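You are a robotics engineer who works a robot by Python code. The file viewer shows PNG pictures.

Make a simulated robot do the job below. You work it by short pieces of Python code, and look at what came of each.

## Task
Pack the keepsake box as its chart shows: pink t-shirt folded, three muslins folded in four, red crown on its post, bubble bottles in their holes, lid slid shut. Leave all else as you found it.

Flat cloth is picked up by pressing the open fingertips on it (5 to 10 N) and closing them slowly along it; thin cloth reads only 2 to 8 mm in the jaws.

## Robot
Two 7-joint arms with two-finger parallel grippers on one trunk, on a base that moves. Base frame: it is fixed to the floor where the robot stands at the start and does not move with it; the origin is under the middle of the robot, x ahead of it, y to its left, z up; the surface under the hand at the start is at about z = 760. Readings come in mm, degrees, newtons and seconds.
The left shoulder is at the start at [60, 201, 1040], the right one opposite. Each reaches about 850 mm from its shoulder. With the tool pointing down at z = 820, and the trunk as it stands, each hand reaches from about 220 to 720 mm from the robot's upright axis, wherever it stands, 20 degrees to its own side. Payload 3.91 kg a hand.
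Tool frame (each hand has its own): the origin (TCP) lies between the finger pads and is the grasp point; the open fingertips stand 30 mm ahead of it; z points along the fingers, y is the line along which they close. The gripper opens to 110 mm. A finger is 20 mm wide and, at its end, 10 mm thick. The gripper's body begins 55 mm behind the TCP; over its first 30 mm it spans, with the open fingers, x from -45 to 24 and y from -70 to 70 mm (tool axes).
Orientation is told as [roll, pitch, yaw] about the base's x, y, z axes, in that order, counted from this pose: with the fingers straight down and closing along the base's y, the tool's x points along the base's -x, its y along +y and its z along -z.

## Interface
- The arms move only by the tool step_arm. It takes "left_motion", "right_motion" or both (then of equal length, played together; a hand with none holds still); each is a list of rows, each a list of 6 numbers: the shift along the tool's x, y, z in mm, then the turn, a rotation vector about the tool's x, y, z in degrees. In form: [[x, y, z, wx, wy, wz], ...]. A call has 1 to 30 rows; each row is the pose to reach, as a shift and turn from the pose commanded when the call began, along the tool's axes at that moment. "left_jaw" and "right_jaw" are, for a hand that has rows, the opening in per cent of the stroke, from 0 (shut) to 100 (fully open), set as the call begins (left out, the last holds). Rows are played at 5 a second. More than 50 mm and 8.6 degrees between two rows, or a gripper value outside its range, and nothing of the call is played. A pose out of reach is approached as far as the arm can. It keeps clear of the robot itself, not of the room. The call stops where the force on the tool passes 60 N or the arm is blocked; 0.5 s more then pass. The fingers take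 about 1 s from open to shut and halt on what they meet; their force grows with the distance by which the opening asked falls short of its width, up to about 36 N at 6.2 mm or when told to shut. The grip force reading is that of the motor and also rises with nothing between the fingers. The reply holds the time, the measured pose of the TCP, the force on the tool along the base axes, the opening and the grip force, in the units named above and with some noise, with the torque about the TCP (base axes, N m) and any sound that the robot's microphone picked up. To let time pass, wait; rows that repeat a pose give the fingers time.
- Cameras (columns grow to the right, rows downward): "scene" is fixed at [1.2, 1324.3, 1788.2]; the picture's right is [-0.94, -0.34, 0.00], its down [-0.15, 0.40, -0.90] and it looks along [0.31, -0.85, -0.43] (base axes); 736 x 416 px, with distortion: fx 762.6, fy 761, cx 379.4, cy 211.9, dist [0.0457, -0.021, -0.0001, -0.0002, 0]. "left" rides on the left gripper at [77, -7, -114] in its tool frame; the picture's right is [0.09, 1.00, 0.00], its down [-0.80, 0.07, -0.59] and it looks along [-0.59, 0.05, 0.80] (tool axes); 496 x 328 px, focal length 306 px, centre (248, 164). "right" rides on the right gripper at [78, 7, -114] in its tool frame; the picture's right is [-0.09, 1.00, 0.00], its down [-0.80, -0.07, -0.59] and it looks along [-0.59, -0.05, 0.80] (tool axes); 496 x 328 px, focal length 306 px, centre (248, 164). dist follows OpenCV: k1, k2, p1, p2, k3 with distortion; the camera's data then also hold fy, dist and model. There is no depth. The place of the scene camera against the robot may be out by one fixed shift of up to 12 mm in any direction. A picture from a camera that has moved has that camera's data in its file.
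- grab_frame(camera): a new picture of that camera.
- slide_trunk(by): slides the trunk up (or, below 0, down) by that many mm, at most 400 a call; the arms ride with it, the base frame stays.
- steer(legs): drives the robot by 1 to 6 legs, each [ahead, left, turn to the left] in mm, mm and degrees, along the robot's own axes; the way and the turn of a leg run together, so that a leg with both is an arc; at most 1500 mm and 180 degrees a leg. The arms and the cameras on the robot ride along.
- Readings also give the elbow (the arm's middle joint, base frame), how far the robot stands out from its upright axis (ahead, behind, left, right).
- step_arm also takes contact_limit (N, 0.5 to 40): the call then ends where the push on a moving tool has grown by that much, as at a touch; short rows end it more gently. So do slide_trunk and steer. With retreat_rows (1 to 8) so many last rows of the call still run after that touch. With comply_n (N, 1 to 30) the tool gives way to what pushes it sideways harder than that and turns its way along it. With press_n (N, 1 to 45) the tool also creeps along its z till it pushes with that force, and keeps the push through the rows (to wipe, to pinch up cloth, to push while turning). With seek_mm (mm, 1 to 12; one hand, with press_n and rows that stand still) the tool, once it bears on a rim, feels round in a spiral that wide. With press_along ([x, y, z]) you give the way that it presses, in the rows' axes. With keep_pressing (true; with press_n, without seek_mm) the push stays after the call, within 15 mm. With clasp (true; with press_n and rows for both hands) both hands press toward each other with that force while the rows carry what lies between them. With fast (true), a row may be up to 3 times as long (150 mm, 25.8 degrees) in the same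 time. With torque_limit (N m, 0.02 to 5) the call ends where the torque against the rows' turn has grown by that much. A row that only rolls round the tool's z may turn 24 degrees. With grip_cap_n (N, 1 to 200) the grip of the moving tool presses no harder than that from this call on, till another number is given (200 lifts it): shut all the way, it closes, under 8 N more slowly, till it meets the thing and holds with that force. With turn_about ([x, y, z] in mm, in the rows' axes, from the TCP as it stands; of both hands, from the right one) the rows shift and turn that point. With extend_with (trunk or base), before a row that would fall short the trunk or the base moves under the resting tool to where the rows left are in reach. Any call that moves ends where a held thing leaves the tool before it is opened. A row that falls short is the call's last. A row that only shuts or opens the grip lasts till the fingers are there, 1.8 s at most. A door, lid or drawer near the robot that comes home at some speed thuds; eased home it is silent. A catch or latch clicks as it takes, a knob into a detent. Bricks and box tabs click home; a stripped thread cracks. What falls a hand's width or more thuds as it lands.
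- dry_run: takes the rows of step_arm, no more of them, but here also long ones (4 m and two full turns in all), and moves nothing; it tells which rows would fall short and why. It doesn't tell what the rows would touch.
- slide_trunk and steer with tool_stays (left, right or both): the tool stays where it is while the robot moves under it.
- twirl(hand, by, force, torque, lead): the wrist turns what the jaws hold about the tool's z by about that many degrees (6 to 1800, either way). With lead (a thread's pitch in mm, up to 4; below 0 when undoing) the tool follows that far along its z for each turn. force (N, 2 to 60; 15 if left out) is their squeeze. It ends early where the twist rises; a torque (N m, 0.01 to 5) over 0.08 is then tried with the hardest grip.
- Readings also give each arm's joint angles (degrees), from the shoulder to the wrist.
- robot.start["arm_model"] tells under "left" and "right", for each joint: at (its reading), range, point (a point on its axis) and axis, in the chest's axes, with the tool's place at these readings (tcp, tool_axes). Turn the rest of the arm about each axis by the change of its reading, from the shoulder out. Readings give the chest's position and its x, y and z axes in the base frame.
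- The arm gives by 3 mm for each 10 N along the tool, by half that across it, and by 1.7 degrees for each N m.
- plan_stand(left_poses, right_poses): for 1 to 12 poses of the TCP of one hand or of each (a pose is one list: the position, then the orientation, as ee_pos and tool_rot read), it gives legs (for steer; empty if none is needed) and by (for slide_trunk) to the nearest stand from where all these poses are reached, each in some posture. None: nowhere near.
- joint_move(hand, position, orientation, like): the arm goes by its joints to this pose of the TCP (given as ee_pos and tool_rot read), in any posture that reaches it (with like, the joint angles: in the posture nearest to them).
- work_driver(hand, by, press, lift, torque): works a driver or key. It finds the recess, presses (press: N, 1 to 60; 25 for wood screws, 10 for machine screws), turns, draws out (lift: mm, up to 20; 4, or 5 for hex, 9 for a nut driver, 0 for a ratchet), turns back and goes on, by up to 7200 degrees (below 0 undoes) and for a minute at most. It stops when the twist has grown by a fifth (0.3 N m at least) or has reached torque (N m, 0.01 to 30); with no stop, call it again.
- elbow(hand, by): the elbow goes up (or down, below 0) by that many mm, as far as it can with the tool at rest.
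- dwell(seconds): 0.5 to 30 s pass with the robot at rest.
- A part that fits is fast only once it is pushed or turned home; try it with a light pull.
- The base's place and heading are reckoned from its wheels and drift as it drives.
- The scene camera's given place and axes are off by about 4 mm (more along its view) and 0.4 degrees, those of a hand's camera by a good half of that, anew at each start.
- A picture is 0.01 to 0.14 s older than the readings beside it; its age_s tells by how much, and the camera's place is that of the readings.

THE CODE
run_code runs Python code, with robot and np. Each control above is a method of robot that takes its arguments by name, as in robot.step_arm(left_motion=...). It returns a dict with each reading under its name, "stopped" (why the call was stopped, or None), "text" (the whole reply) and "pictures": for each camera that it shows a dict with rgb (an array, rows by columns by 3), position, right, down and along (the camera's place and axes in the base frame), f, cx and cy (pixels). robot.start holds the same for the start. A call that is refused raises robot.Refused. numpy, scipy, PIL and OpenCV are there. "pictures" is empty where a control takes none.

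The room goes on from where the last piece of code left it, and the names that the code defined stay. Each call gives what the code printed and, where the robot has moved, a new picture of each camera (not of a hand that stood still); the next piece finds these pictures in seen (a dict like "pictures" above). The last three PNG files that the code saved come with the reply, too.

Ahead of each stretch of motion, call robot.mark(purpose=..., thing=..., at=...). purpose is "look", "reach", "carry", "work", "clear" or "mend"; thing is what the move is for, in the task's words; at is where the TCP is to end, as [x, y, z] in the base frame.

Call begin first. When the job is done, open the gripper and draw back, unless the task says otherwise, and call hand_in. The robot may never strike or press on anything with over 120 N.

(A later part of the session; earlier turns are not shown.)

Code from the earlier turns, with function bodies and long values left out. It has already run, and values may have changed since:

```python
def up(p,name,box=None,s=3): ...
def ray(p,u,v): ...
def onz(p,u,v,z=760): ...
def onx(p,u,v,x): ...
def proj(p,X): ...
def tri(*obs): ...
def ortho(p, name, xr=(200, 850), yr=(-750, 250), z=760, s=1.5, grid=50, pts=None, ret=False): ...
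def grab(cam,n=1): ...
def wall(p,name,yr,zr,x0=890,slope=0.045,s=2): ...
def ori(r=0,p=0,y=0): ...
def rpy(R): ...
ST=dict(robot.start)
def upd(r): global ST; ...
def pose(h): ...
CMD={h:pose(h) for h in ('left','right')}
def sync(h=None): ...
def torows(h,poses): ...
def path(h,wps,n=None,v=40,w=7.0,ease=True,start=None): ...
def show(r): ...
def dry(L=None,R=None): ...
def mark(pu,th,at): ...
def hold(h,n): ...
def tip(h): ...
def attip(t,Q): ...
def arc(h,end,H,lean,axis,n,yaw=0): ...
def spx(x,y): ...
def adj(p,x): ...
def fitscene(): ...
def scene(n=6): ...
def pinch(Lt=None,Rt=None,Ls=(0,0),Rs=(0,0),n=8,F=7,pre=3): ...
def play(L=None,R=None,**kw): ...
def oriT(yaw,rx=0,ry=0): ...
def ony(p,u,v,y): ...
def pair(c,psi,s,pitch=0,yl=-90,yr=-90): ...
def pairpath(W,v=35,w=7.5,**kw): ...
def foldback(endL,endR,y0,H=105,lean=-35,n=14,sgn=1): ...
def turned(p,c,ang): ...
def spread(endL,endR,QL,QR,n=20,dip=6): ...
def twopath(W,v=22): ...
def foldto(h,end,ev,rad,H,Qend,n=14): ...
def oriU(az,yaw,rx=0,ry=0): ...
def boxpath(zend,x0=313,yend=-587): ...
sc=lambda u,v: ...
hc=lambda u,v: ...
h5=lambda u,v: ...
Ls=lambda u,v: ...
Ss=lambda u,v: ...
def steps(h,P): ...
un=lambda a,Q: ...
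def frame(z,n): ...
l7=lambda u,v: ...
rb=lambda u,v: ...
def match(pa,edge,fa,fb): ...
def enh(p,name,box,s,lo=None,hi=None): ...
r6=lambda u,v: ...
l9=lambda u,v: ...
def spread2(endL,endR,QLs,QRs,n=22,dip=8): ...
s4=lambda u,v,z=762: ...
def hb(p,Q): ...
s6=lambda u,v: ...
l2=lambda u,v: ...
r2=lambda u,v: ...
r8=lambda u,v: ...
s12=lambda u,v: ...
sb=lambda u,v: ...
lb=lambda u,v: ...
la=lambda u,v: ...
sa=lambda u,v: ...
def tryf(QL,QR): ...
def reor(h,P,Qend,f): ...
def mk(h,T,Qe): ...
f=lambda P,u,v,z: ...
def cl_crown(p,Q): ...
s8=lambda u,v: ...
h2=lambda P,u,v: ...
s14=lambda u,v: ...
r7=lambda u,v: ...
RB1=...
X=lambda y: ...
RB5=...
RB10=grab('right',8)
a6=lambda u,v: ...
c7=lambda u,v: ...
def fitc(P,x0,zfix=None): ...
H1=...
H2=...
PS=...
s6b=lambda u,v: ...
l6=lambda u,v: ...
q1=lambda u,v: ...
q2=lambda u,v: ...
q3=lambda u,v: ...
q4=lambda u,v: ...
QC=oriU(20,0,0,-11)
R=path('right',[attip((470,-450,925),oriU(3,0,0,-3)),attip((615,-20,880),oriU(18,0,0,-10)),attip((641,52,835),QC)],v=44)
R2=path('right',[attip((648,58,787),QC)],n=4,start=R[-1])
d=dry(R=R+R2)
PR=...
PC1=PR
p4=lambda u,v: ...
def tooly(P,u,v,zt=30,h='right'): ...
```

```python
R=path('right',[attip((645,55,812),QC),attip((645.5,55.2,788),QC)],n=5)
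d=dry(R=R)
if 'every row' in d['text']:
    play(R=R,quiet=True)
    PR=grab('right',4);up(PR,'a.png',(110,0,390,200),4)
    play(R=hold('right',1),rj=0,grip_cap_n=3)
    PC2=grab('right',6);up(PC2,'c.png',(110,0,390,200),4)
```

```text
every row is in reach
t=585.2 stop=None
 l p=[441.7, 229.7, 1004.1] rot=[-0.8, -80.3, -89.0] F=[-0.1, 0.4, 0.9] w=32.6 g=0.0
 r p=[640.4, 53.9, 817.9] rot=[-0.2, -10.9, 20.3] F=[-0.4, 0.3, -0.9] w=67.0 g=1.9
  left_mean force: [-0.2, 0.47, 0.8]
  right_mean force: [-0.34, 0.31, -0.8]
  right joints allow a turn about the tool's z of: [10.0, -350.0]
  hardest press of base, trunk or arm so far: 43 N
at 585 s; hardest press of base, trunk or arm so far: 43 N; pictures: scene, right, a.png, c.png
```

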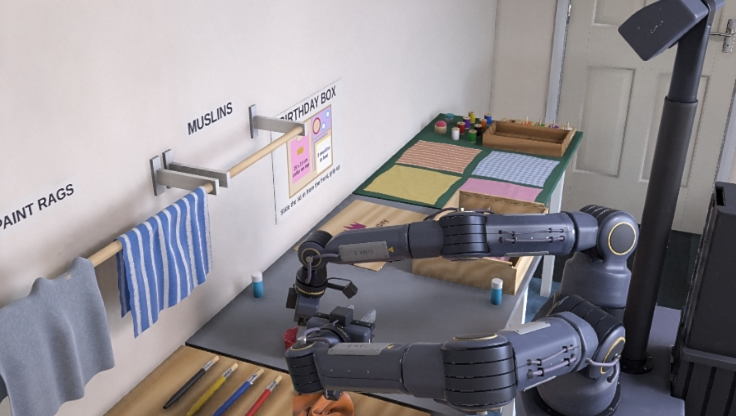

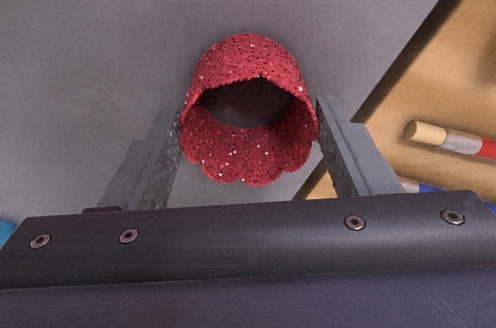

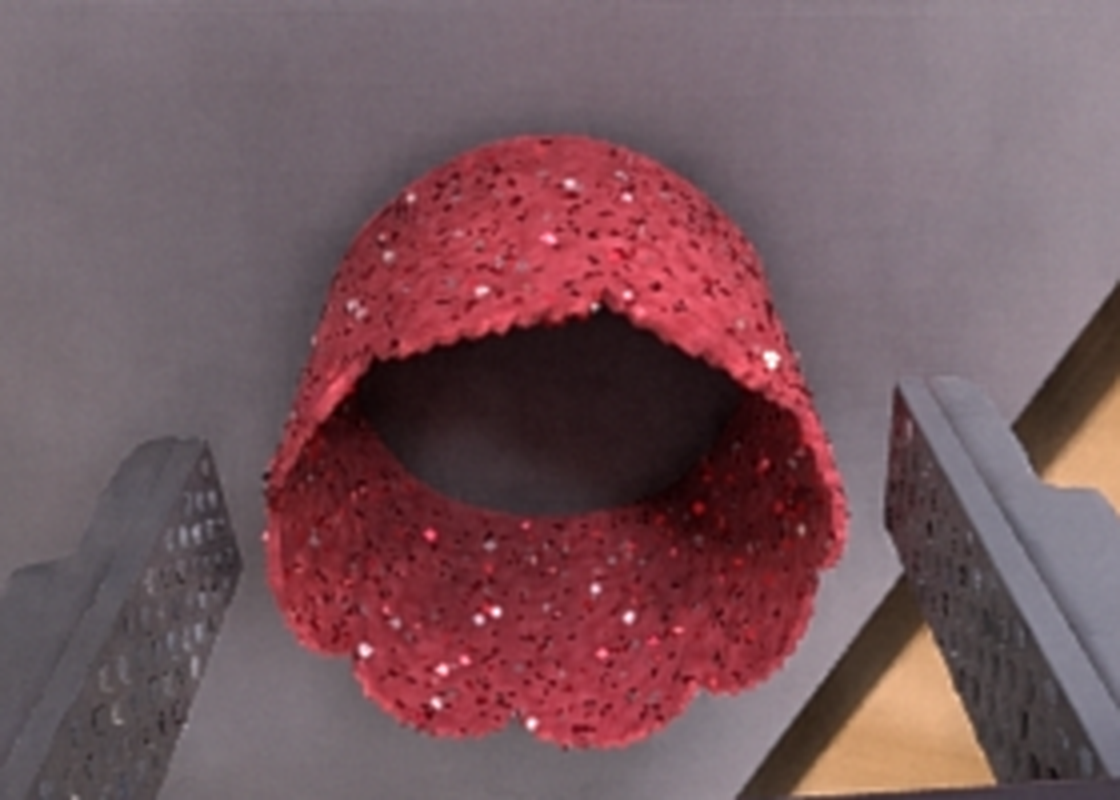

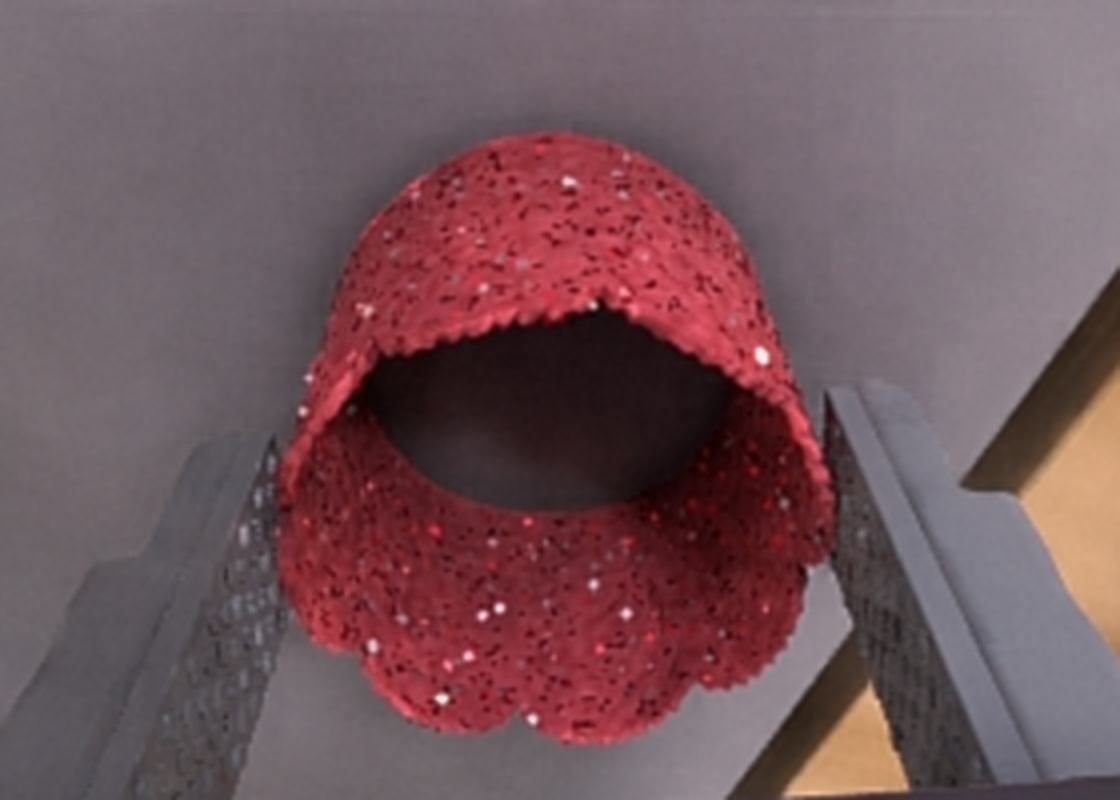

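```python
p4=lambda u,v:(PC2,110+u/4-.375,v/4-.375)
pts=[p4(*p) for p in ((345,265),(400,195),(470,148),(550,131),(630,148),(700,195),(750,262))]
print('outer foot',*fitc(pts,[648,58,760,32],760))
pin=[p4(*p) for p in ((368,405),(405,455),(470,498),(550,512),(630,498),(695,455),(735,400))]
print('inner foot',*fitc(pin,[648,58,760,32],760))
print(tip('right'),pose('right'))
mark('carry','red crown',(438,-604,850))
R=path('right',[attip((640,50,835),QC)],n=4)
play(R=R)
PC3=grab('right',4);up(PC3,'c.png',(110,0,390,200),4)
```

```text
outer foot [641.8  53.4 760.   30.5] 0.33
inner foot [645.4  54.8 760.   28.7] 0.13
[645.5  55.2 788. ] (array([640.4,  53.9, 817.9]), Rotation.from_matrix(array([[-0.9, -0.3,  0.2],
                            [-0.3,  0.9,  0.1],
                            [-0.2, -0. , -1. ]])))
t=586.5 stop=None
 l p=[441.8, 229.7, 1004.0] rot=[-0.8, -80.3, -89.0] F=[-0.2, 0.6, 0.8] w=32.6 g=0.0
 r p=[635.0, 48.5, 864.0] rot=[-0.3, -11.1, 20.3] F=[-0.4, 0.3, -0.9] w=59.8 g=2.6
  right joints allow a turn about the tool's z of: [10.0, -340.0]
  hardest press of base, trunk or arm so far: 43 N
at 586 s; hardest press of base, trunk or arm so far: 43 N; pictures: scene, right, c.png
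```

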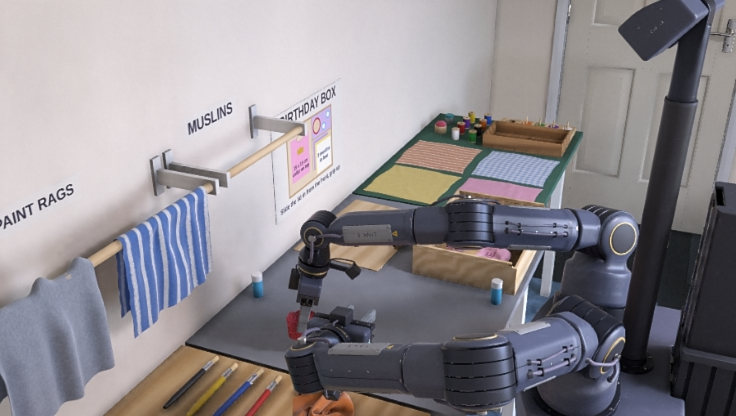

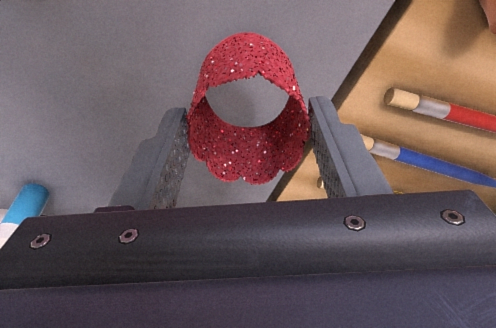

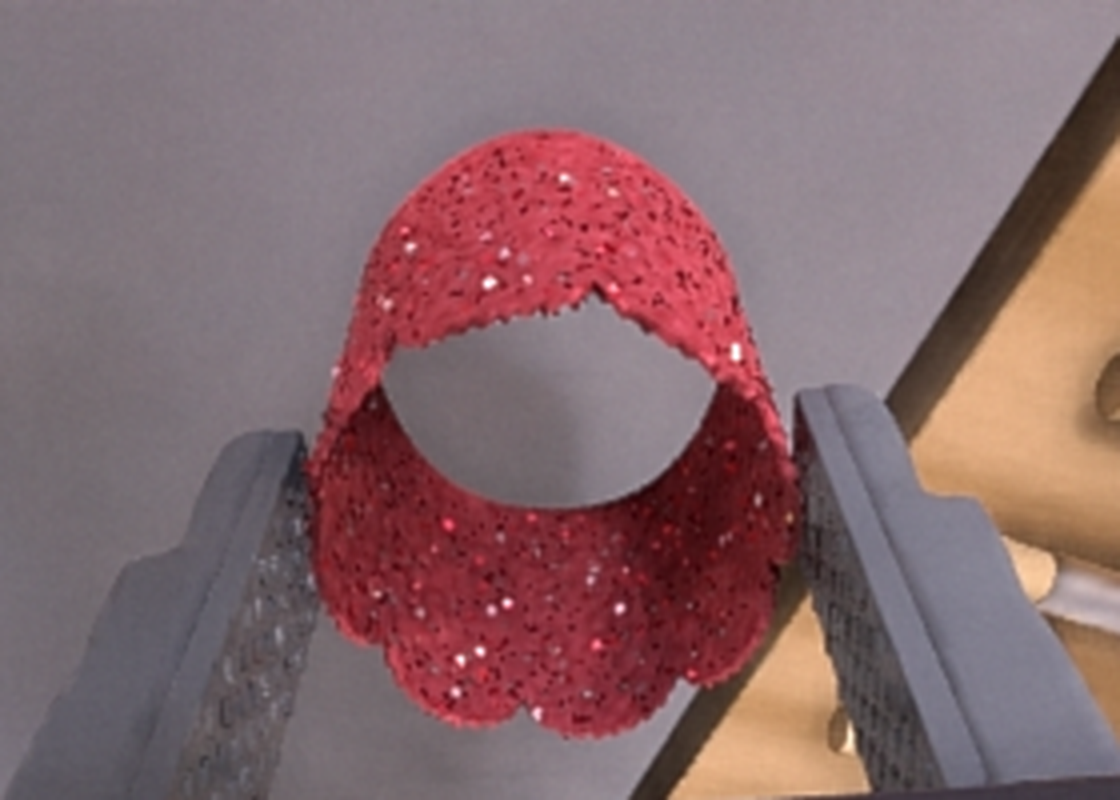

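```python
QP=oriU(-2.6,0,0,-11)
R=path('right',[attip((628,25,850),oriU(19,0,0,-11))],n=3)
play(R=R,rj=59.5)
PC4=grab('right',4);up(PC4,'a.png',(110,0,390,200),4)
R=path('right',[attip((560,-200,905),oriU(10,0,0,-11)),attip((470,-470,905),oriU(0,0,0,-11)),attip((443,-590,885),QP),attip((442,-604,858),QP)],v=40)
d=dry(R=R);print(len(R))
```

```text
t=587.5 stop=None
 l p=[441.7, 229.7, 1004.0] rot=[-0.8, -80.3, -89.0] F=[-0.1, 0.5, 0.8] w=32.6 g=0.0
 r p=[622.5, 23.9, 879.6] rot=[0.0, -10.7, 19.4] F=[-0.5, 0.3, -0.6] w=65.6 g=0.0
  right joints allow a turn about the tool's z of: [10.0, -340.0]
  hardest press of base, trunk or arm so far: 43 N
every row is in reach
18
at 588 s; hardest press of base, trunk or arm so far: 43 N; pictures: scene, right, a.png
```

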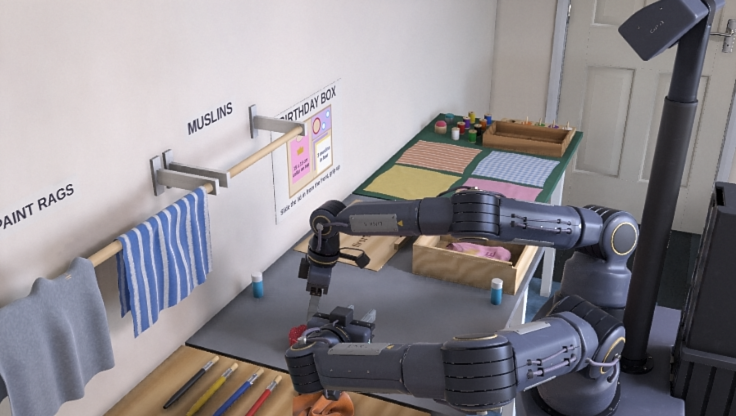

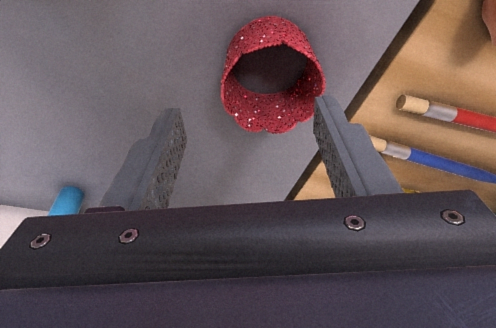

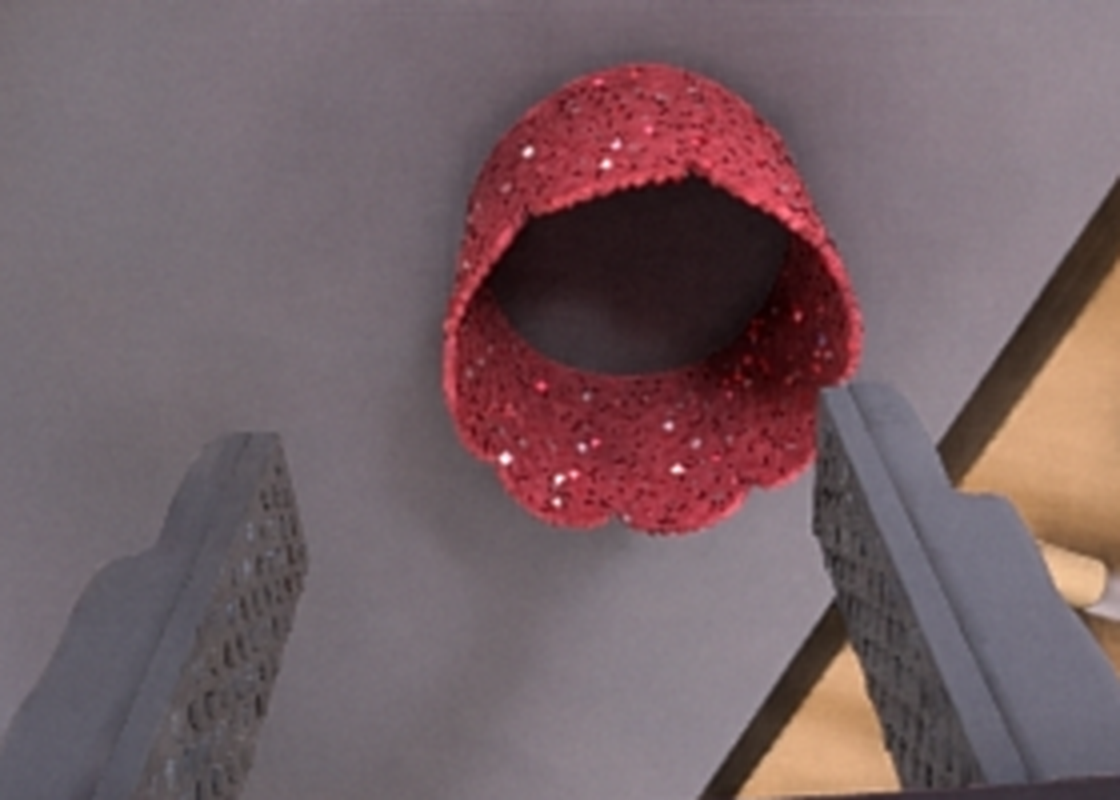

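```python
p4=lambda u,v:(PC4,110+u/4-.375,v/4-.375)
print('outer foot',*fitc([p4(*p) for p in ((472,190),(505,130),(565,85),(645,63),(715,78),(770,122),(805,180))],[648,58,760,32],760))
print('inner foot',*fitc([p4(*p) for p in ((492,280),(520,330),(575,366),(645,375),(715,357),(765,312),(788,250))],[648,58,760,32],760))
for z in (798,801): print('notch',z,*fitc([p4(*p) for p in ((692,170),(527,213),(445,335),(497,460),(612,515),(750,487),(848,382),(832,240))],[648,58,z,32],z))
print(tip('right'))
```

```text
outer foot [636.5  44.7 760.   32.5] 0.24
inner foot [637.9  45.8 760.   29.1] 0.32
notch 798 [638.   45.5 798.   34.5] 0.45
notch 801 [636.2  44.6 801.   34. ] 0.44
[628.  25. 850.]
at 588 s; hardest press of base, trunk or arm so far: 43 N; pictures: none, as the robot has not moved
```

```python
R=path('right',[attip((637,44,830),QC),attip((639,46.8,812),QC),attip((639,46.8,787),QC)],n=7)
d=dry(R=R)
if 'every row' in d['text']:
    mark('mend','red crown',tuple(R[-1][0].round()))
    play(R=R,rj=73,quiet=True)
    PR=grab('right',4);up(PR,'a.png',(110,0,390,200),4)
    play(R=hold('right',1),rj=0,grip_cap_n=1.2)
    PC2=grab('right',6);up(PC2,'c.png',(110,0,390,200),4)
```

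```text
every row is in reach
t=590.5 stop=None
 l p=[441.8, 229.6, 1004.0] rot=[-0.8, -80.3, -89.0] F=[-0.3, 0.5, 0.8] w=32.6 g=0.0
 r p=[634.4, 44.7, 816.8] rot=[0.2, -10.9, 20.3] F=[-0.3, 0.1, -0.8] w=68.0 g=1.1
  left_mean force: [-0.18, 0.45, 0.8]
  right_mean force: [-0.33, 0.21, -0.72]
  right joints allow a turn about the tool's z of: [10.0, -340.0]
  hardest press of base, trunk or arm so far: 43 N
at 591 s; hardest press of base, trunk or arm so far: 43 N; pictures: scene, right, a.png, c.png
```

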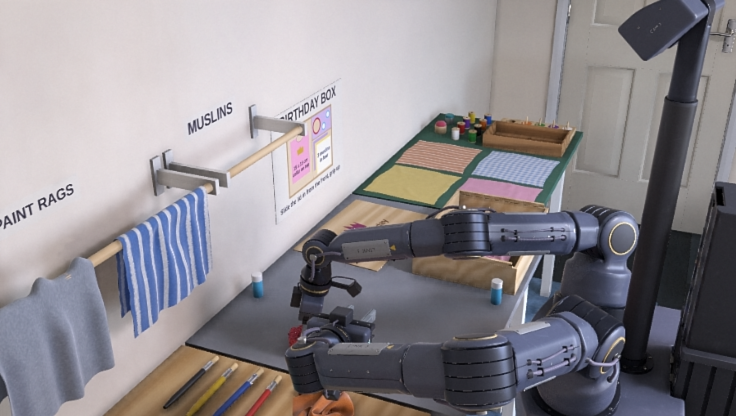

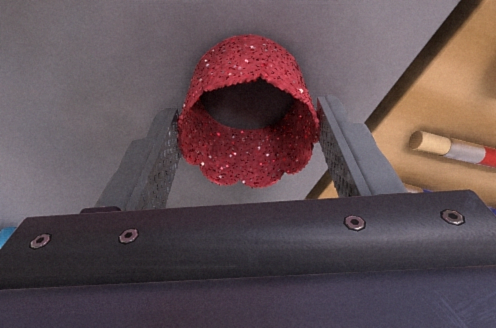

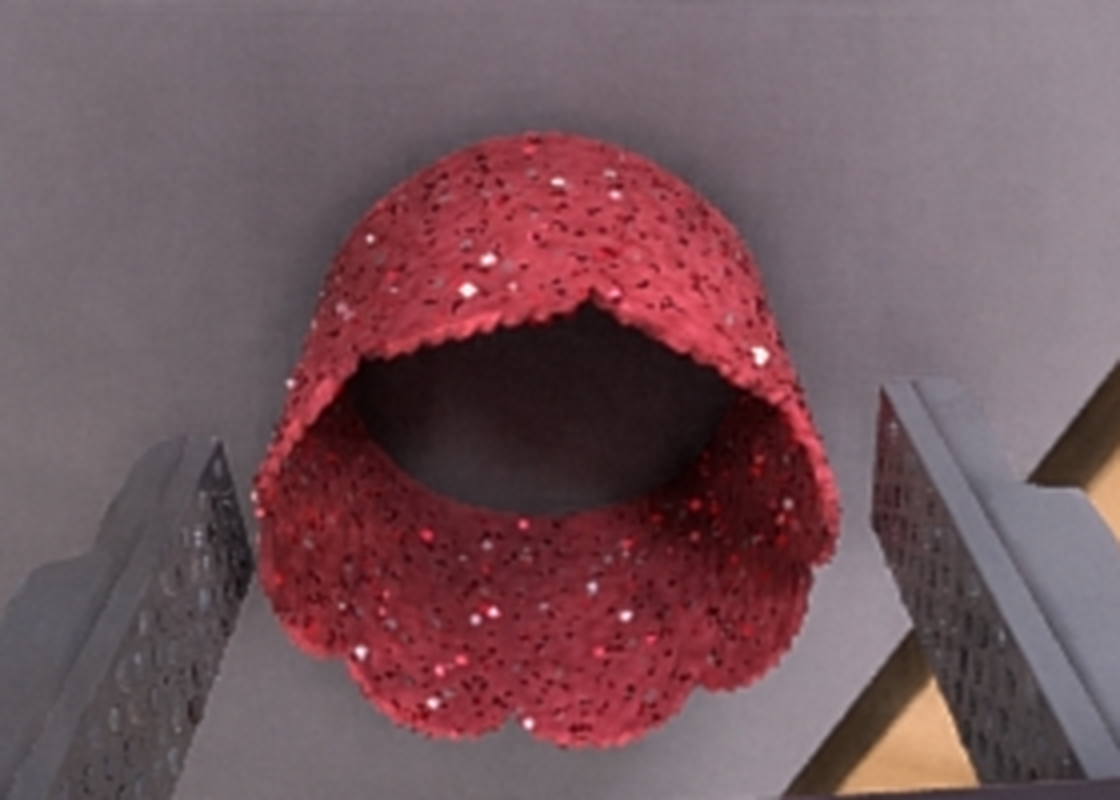

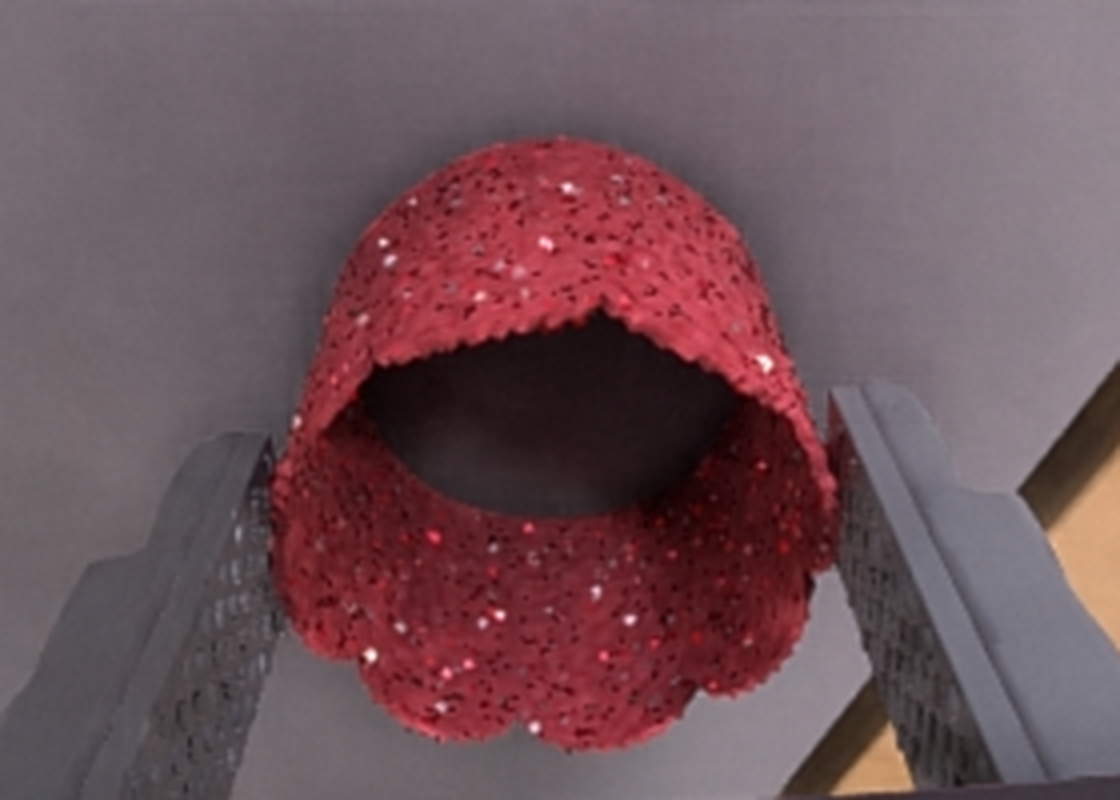

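```python
p4=lambda u,v:(PC2,110+u/4-.375,v/4-.375)
print('outer foot',*fitc([p4(*p) for p in ((342,268),(398,198),(470,154),(550,137),(630,152),(700,198),(752,265))],[648,58,760,32],760))
print('inner foot',*fitc([p4(*p) for p in ((368,412),(405,463),(470,505),(550,519),(630,505),(695,462),(738,405))],[648,58,760,32],760))
Pg=(pose('right')[0].copy(),CMD['right'][1]);print(Pg[0],tip('right'))
mark('carry','red crown',(438,-604,850))
play(R=path('right',[attip((638.5,46.5,800),QC)],n=4))
PC3=grab('right',4);up(PC3,'c.png',(110,0,390,200),4)
```

```text
outer foot [636.6  44.6 760.   31.2] 0.28
inner foot [639.6  46.1 760.   28.9] 0.15
[634.4  44.7 816.8] [639.   46.8 787. ]
t=592.4 stop=None
 l p=[441.7, 229.6, 1004.1] rot=[-0.8, -80.3, -89.0] F=[0.0, 0.6, 0.9] w=32.6 g=0.1
 r p=[633.9, 45.1, 829.5] rot=[0.0, -11.0, 20.1] F=[-0.4, 0.2, -0.5] w=63.9 g=3.4
  right joints allow a turn about the tool's z of: [10.0, -340.0]
  hardest press of base, trunk or arm so far: 43 N
at 592 s; hardest press of base, trunk or arm so far: 43 N; pictures: scene, right, c.png
```

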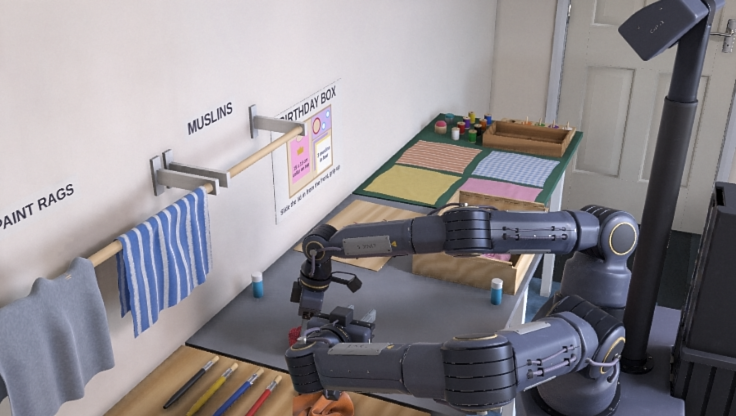

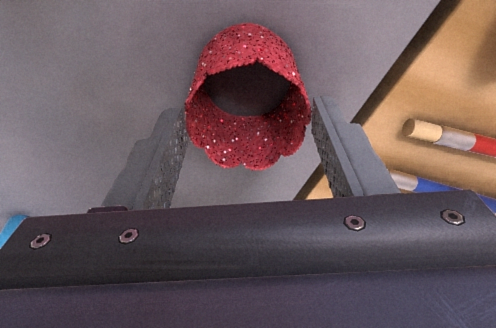

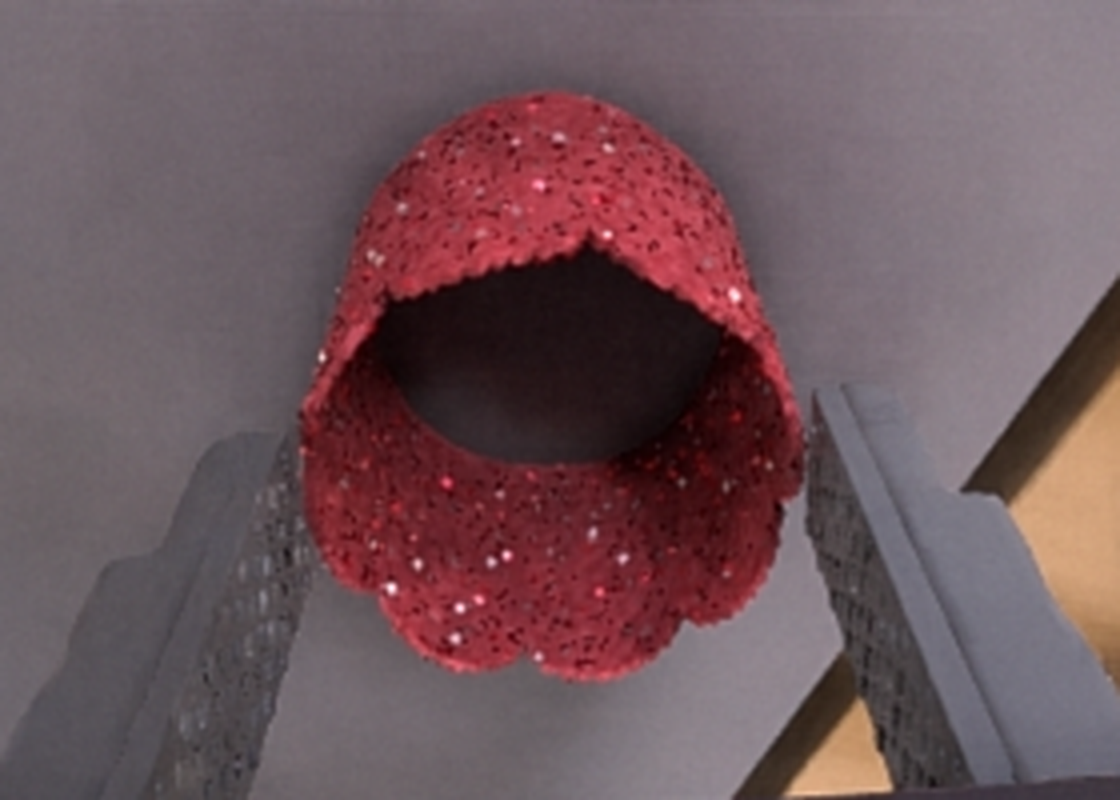

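```python
r=robot.grab_frame(camera='right');print({k:v for k,v in r.items() if k not in ('pictures','text')})
print(tip('right'),pose('right')[0],CMD['right'][0])
PC5=grab('right',6);up(PC5,'c.png',(110,0,390,200),4)
p4=lambda u,v:(PC3,110+u/4-.375,v/4-.375)
for z in (760,773): print('outer foot',z,*fitc([p4(*p) for p in ((362,225),(410,152),(475,108),(548,91),(625,106),(690,152),(735,220))],[648,58,z,32],z))
```

```text
{'stopped': None, 'taken': ''}
[638.5  46.5 800. ] [633.9  45.1 829.5] [633.1  44.5 829.4]
outer foot 760 [633.4  44.4 760.   28.8] 0.23
outer foot 773 [626.   42.2 773.   26.6] 0.21
at 592 s; hardest press of base, trunk or arm so far: 43 N; pictures: c.png
```

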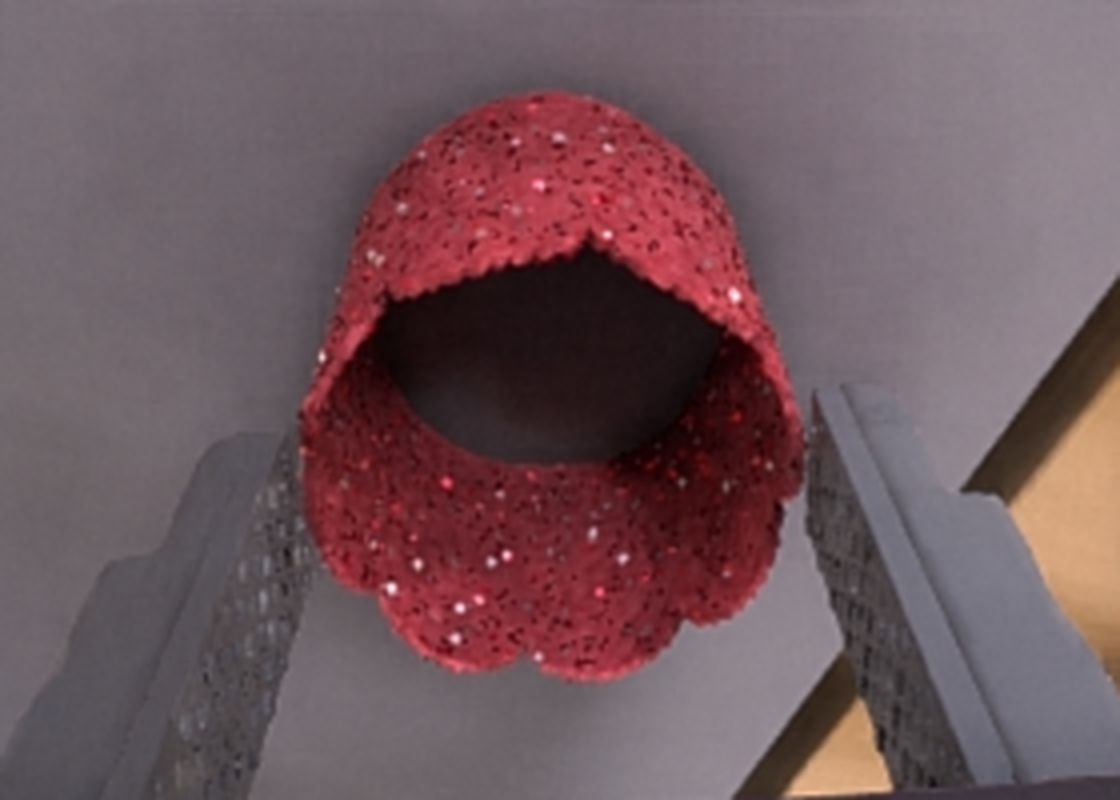

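```python
mark('mend','red crown',(634,45,816))
play(R=hold('right',1)+path('right',[attip((639,46.8,786),QC)],n=3),rj=66,quiet=True)
print(ST['right_grip_width'])
play(R=hold('right',10),rj=0,grip_cap_n=2.6)
PC2=grab('right',6);up(PC2,'a.png',(110,0,390,200),4)
Pg=(pose('right')[0].copy(),CMD['right'][1])
```

```text
72.4
t=597.4 stop=None
 l p=[441.7, 229.7, 1004.1] rot=[-0.8, -80.3, -89.0] F=[-0.2, 0.2, 0.8] w=32.6 g=0.1
 r p=[634.1, 44.9, 815.1] rot=[0.1, -10.9, 20.2] F=[-0.4, 0.5, 0.2] w=56.1 g=5.0
  left_mean force: [-0.18, 0.42, 0.82]
  right_mean force: [-0.44, 0.29, 0.04]
  right joints allow a turn about the tool's z of: [10.0, -340.0]
  hardest press of base, trunk or arm so far: 43 N
at 597 s; hardest press of base, trunk or arm so far: 43 N; pictures: scene, right, a.png
```

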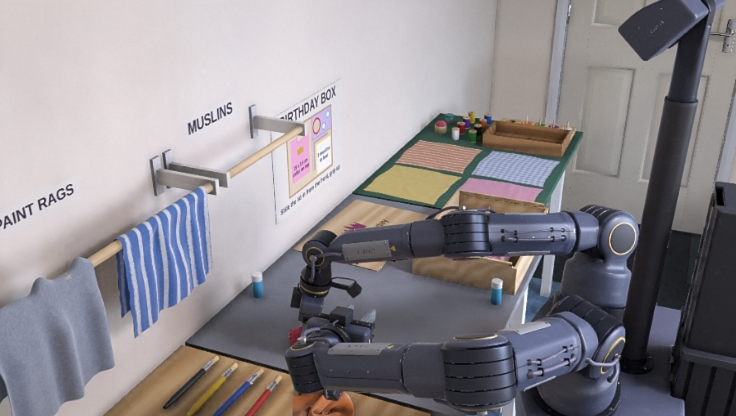

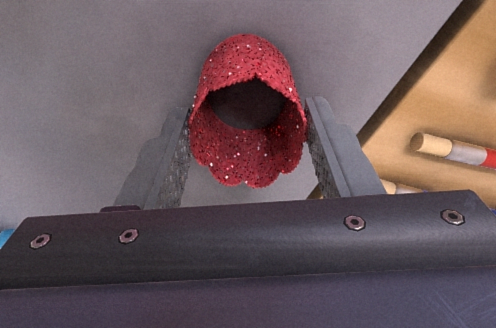

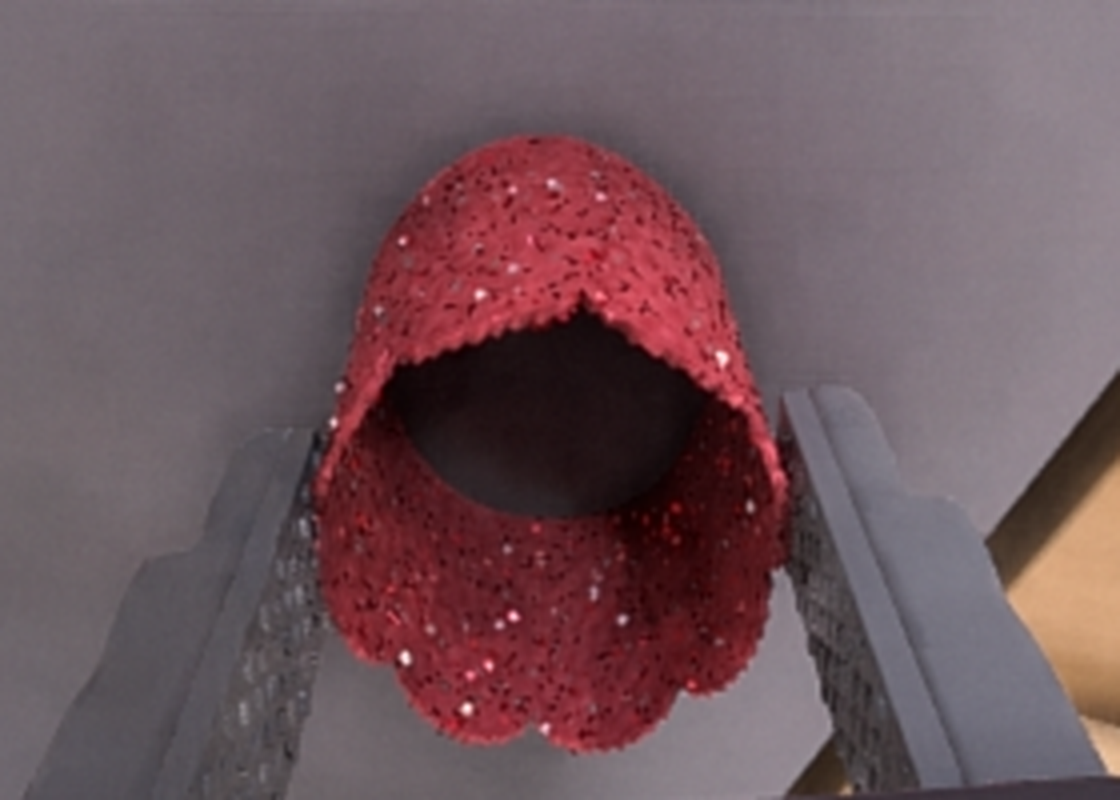

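```python
mark('carry','red crown',(438,-604,850))
play(R=path('right',[attip((637,44,812),QC)],n=4))
PC3=grab('right',4);up(PC3,'c.png',(110,0,390,200),4)
```

```text
t=598.4 stop=None
 l p=[441.7, 229.7, 1004.0] rot=[-0.8, -80.3, -89.0] F=[-0.2, 0.2, 0.7] w=32.6 g=0.0
 r p=[632.4, 41.8, 841.4] rot=[0.1, -10.9, 20.2] F=[-0.3, 0.3, -0.8] w=55.4 g=2.9
  right joints allow a turn about the tool's z of: [10.0, -340.0]
  hardest press of base, trunk or arm so far: 43 N
at 598 s; hardest press of base, trunk or arm so far: 43 N; pictures: scene, right, c.png
```

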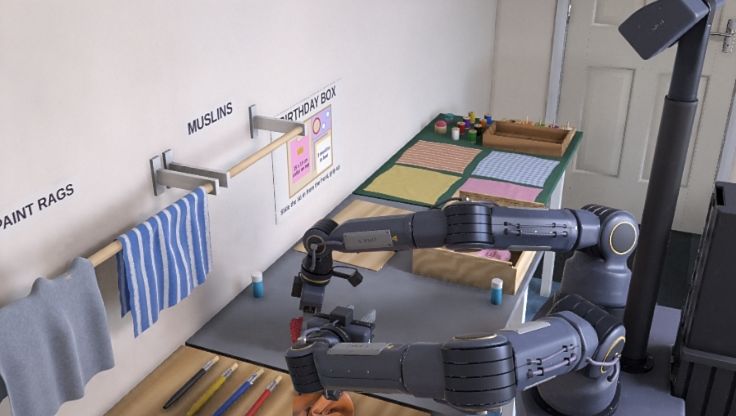

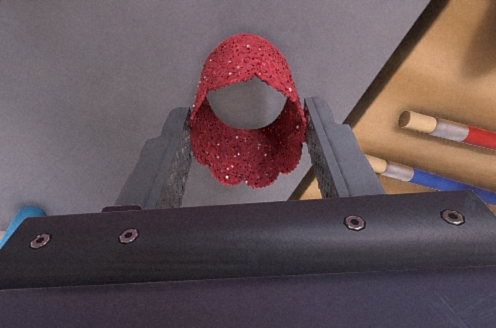

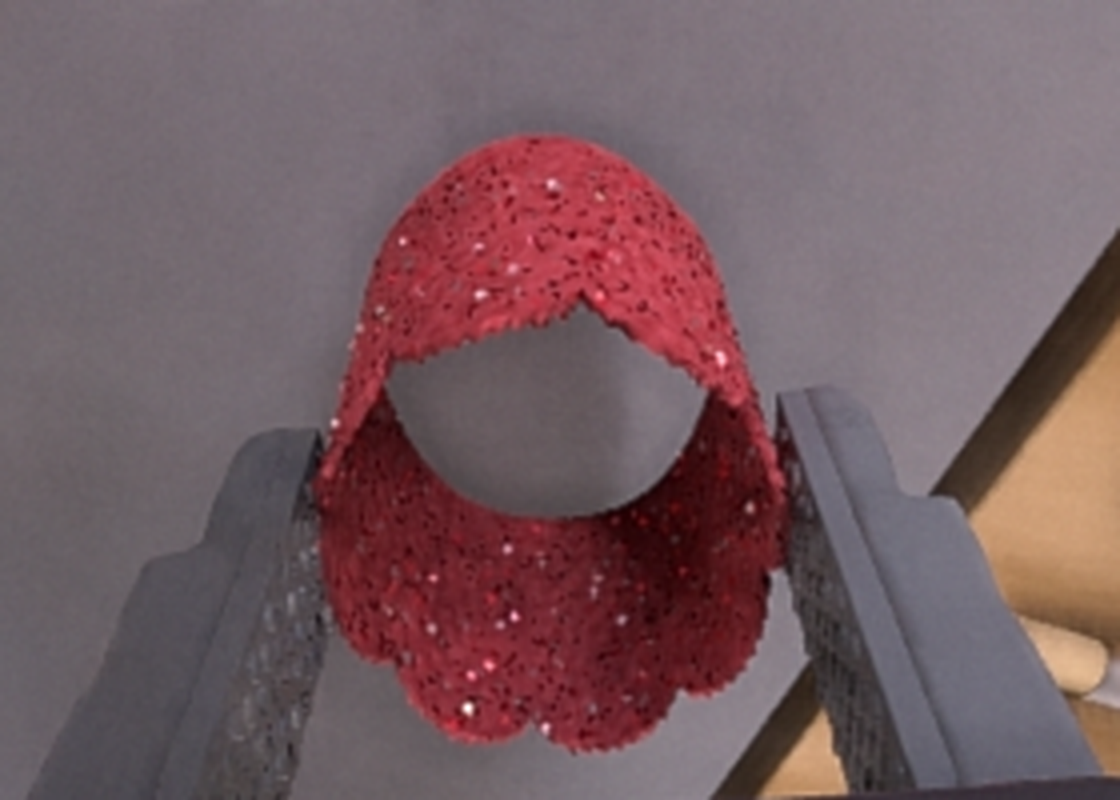

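```python
p4=lambda u,v:(PC2,110+u/4-.375,v/4-.375)
e=np.array([np.cos(np.radians(20)),np.sin(np.radians(20)),0]);f_=np.array([-e[1],e[0],0])
pn=onz(*p4(548,135),760);pf=onz(*p4(556,518),760)+2*e;cc=(pn+pf)/2
side=[onz(*p4(*p),760) for p in ((392,400),(706,385))]
print(pn,pf,cc,[(s-cc)@f_ for s in side])
cc=cc+f_*np.mean([(s-cc)@f_ for s in side])
offC=Pg[1].inv().apply(cc-Pg[0]);print('foot in tool',offC)
QP=oriU(-2.6,0,0,-11)
def crownat(x,y,z): return (np.array([x,y,z])-QP.apply(offC),QP)
R=path('right',[attip((600,-90,885),oriU(14,0,0,-11)),attip((500,-350,905),oriU(3,0,0,-11)),crownat(446,-570,862),crownat(442.8,-604.5,832)],v=38)
d=dry(R=R);print(len(R),[(p+Q.apply(offC)).round().tolist() for p,Q in R])
if 'every row' in d['text']:
    mark('carry','red crown',tuple(crownat(442.8,-604.5,795)[0].round()))
    play(R=R)
    PC6=grab('right',6);up(PC6,'c.png',(110,0,390,200),4)
```

```text
[604.9  36.2 760. ] [667.5  54.5 760. ] [636.2  45.4 760. ] [np.float64(-24.569908750549068), np.float64(22.21389303689812)]
foot in tool [ 8.4 -1.5 54.5]
every row is in reach
20 [[630.0, 26.0, 795.0], [621.0, -6.0, 812.0], [612.0, -38.0, 830.0], [603.0, -70.0, 847.0], [593.0, -102.0, 860.0], [580.0, -137.0, 863.0], [566.0, -171.0, 865.0], [553.0, -206.0, 868.0], [540.0, -240.0, 871.0], [526.0, -275.0, 873.0], [513.0, -310.0, 876.0], [499.0, -344.0, 879.0], [490.0, -380.0, 877.0], [482.0, -416.0, 874.0], [473.0, -452.0, 871.0], [465.0, -488.0, 868.0], [457.0, -524.0, 866.0], [448.0, -560.0, 863.0], [444.0, -591.0, 844.0], [443.0, -604.0, 832.0]]
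t=602.8 stop=None
 l p=[441.7, 228.4, 1004.3] rot=[-0.8, -80.2, -89.0] F=[0.2, 0.5, 0.6] w=32.6 g=0.0
 r p=[443.4, -602.8, 887.9] rot=[0.0, -10.9, -2.4] F=[-0.1, 0.1, -0.9] w=55.4 g=2.7
  right joints allow a turn about the tool's z of: [70.0, -290.0]
  hardest press of base, trunk or arm so far: 43 N
at 603 s; hardest press of base, trunk or arm so far: 43 N; pictures: scene, right, c.png
```

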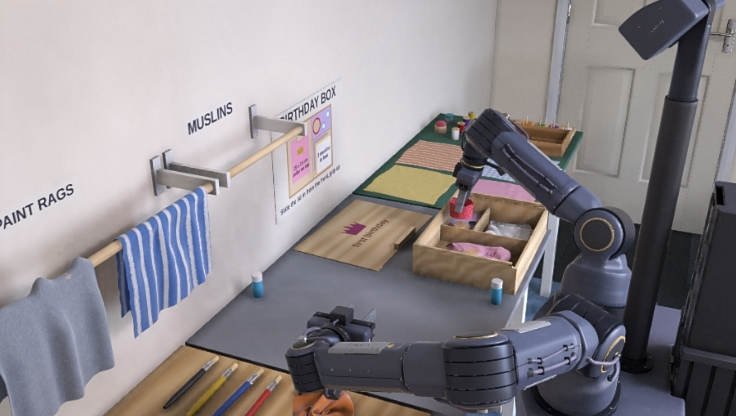

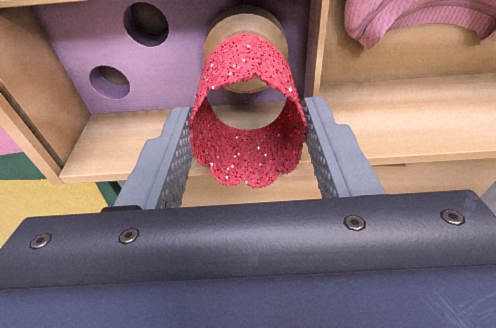

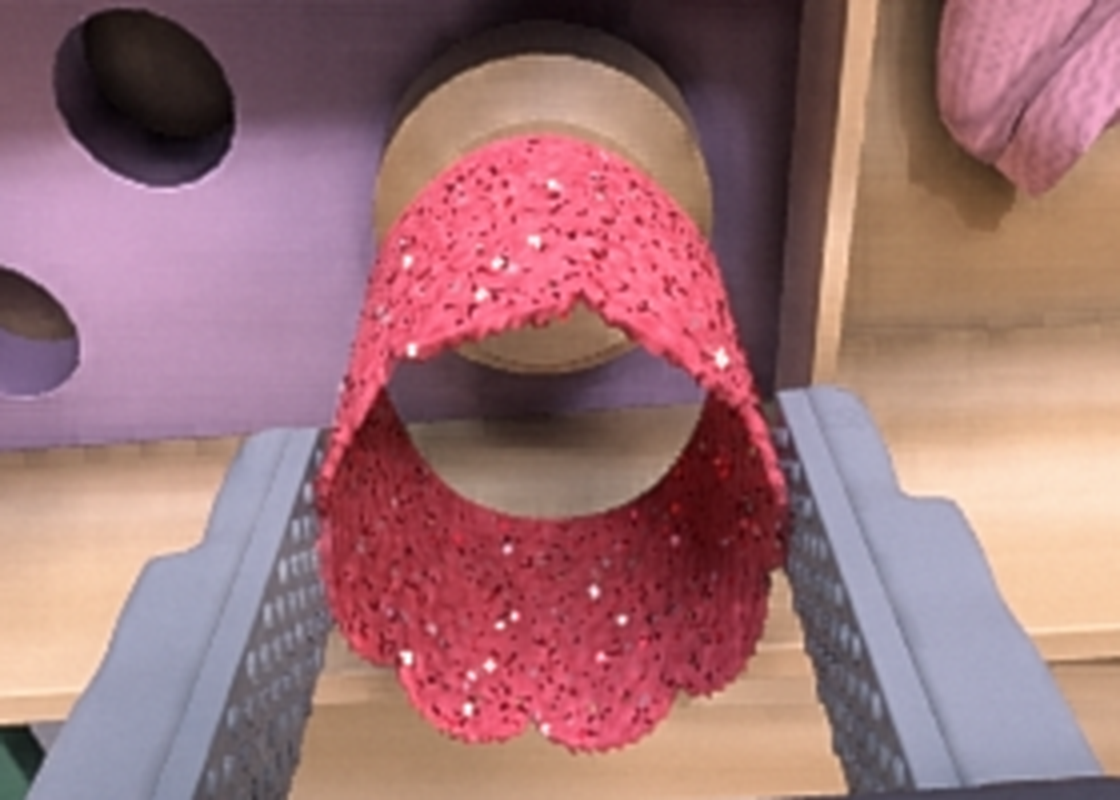

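```python
p4=lambda u,v:(PC6,110+u/4-.375,v/4-.375)
PS2=[p4(*p) for p in ((375,205),(398,125),(460,72),(545,52),(630,72),(690,125),(713,205),(470,356),(545,374),(620,355))]
print('shoulder',*fitc(PS2,[443,-604,802,27.5],801.7),'joint',*fitc(PS2+PS,[443,-604,802,27.5]))
H1b=[p4(*p) for p in ((54,75),(80,22),(130,8),(200,35),(236,110),(210,170),(160,187),(90,155))]
print('H1',*fitc(H1b,[420,-665,788.5,14],788.5),'joint',*fitc(H1b+H1,[420,-665,788.5,14]))
H2b=[(PC6,u,v) for u,v in ((89.5,77),(105,65),(122,71),(130,87),(117,98.5),(98,93))]
print('H2',*fitc(H2b,[456,-706,788.5,14],788.5),'joint',*fitc(H2b+H2,[456,-706,788.5,14]))
p,Q=pose('right');print('foot now',p+Q.apply(offC))
```

```text
shoulder [ 442.  -604.   802.    27.2] 0.2 joint [ 443.1 -604.3  800.8   27.5] 0.5
H1 [ 419.1 -664.1  788.5   14. ] 0.22 joint [ 419.7 -664.6  788.    13.9] 0.43
H2 [ 455.3 -705.4  788.5   14.2] 0.35 joint [ 456.8 -706.6  787.    14.1] 0.47
foot now [ 445.4 -604.3  832.8]
at 603 s; hardest press of base, trunk or arm so far: 43 N; pictures: none, as the robot has not moved
```

```python
print(CMD['right'][0],pose('right')[0])
R=path('right',[crownat(442.3,-604.1,818)],n=3)
play(R=R,quiet=True);p,Q=pose('right');print('foot',p+Q.apply(offC))
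R=path('right',[crownat(442.3,-604.1,795)],n=6,ease=False)
r=play(R=R,contact_limit=2.5)
p,Q=pose('right');print('foot',p+Q.apply(offC),tip('right'))
PC7=grab('right',6);up(PC7,'c.png',(110,0,390,200),4)
```

```text
[ 443.4 -602.8  887.9] [ 443.4 -602.8  887.9]
foot [ 441.8 -604.1  818. ]
t=605.5 stop=stopped in row 6 (right hand): the force on the tool changed by as much as was asked; the commanded pose now lies on the row's line, as far along as the tool got
 l p=[442.0, 227.8, 1003.6] rot=[-0.8, -80.2, -89.0] F=[0.0, -0.2, 0.5] w=32.6 g=0.1
 r p=[439.7, -602.0, 855.9] rot=[-0.1, -11.0, -2.4] F=[-0.1, 0.2, -0.8] w=55.1 g=2.6
  right joints allow a turn about the tool's z of: [70.0, -290.0]
  hardest press of base, trunk or arm so far: 43 N
  stopped in row 6 (right hand): the force on the tool changed by as much as was asked; the commanded pose now lies on the row's line, as far along as the tool got
foot [ 441.7 -603.6  800.8] [ 445.4 -602.3  826.5]
at 605 s; hardest press of base, trunk or arm so far: 43 N; pictures: scene, right, c.png
```

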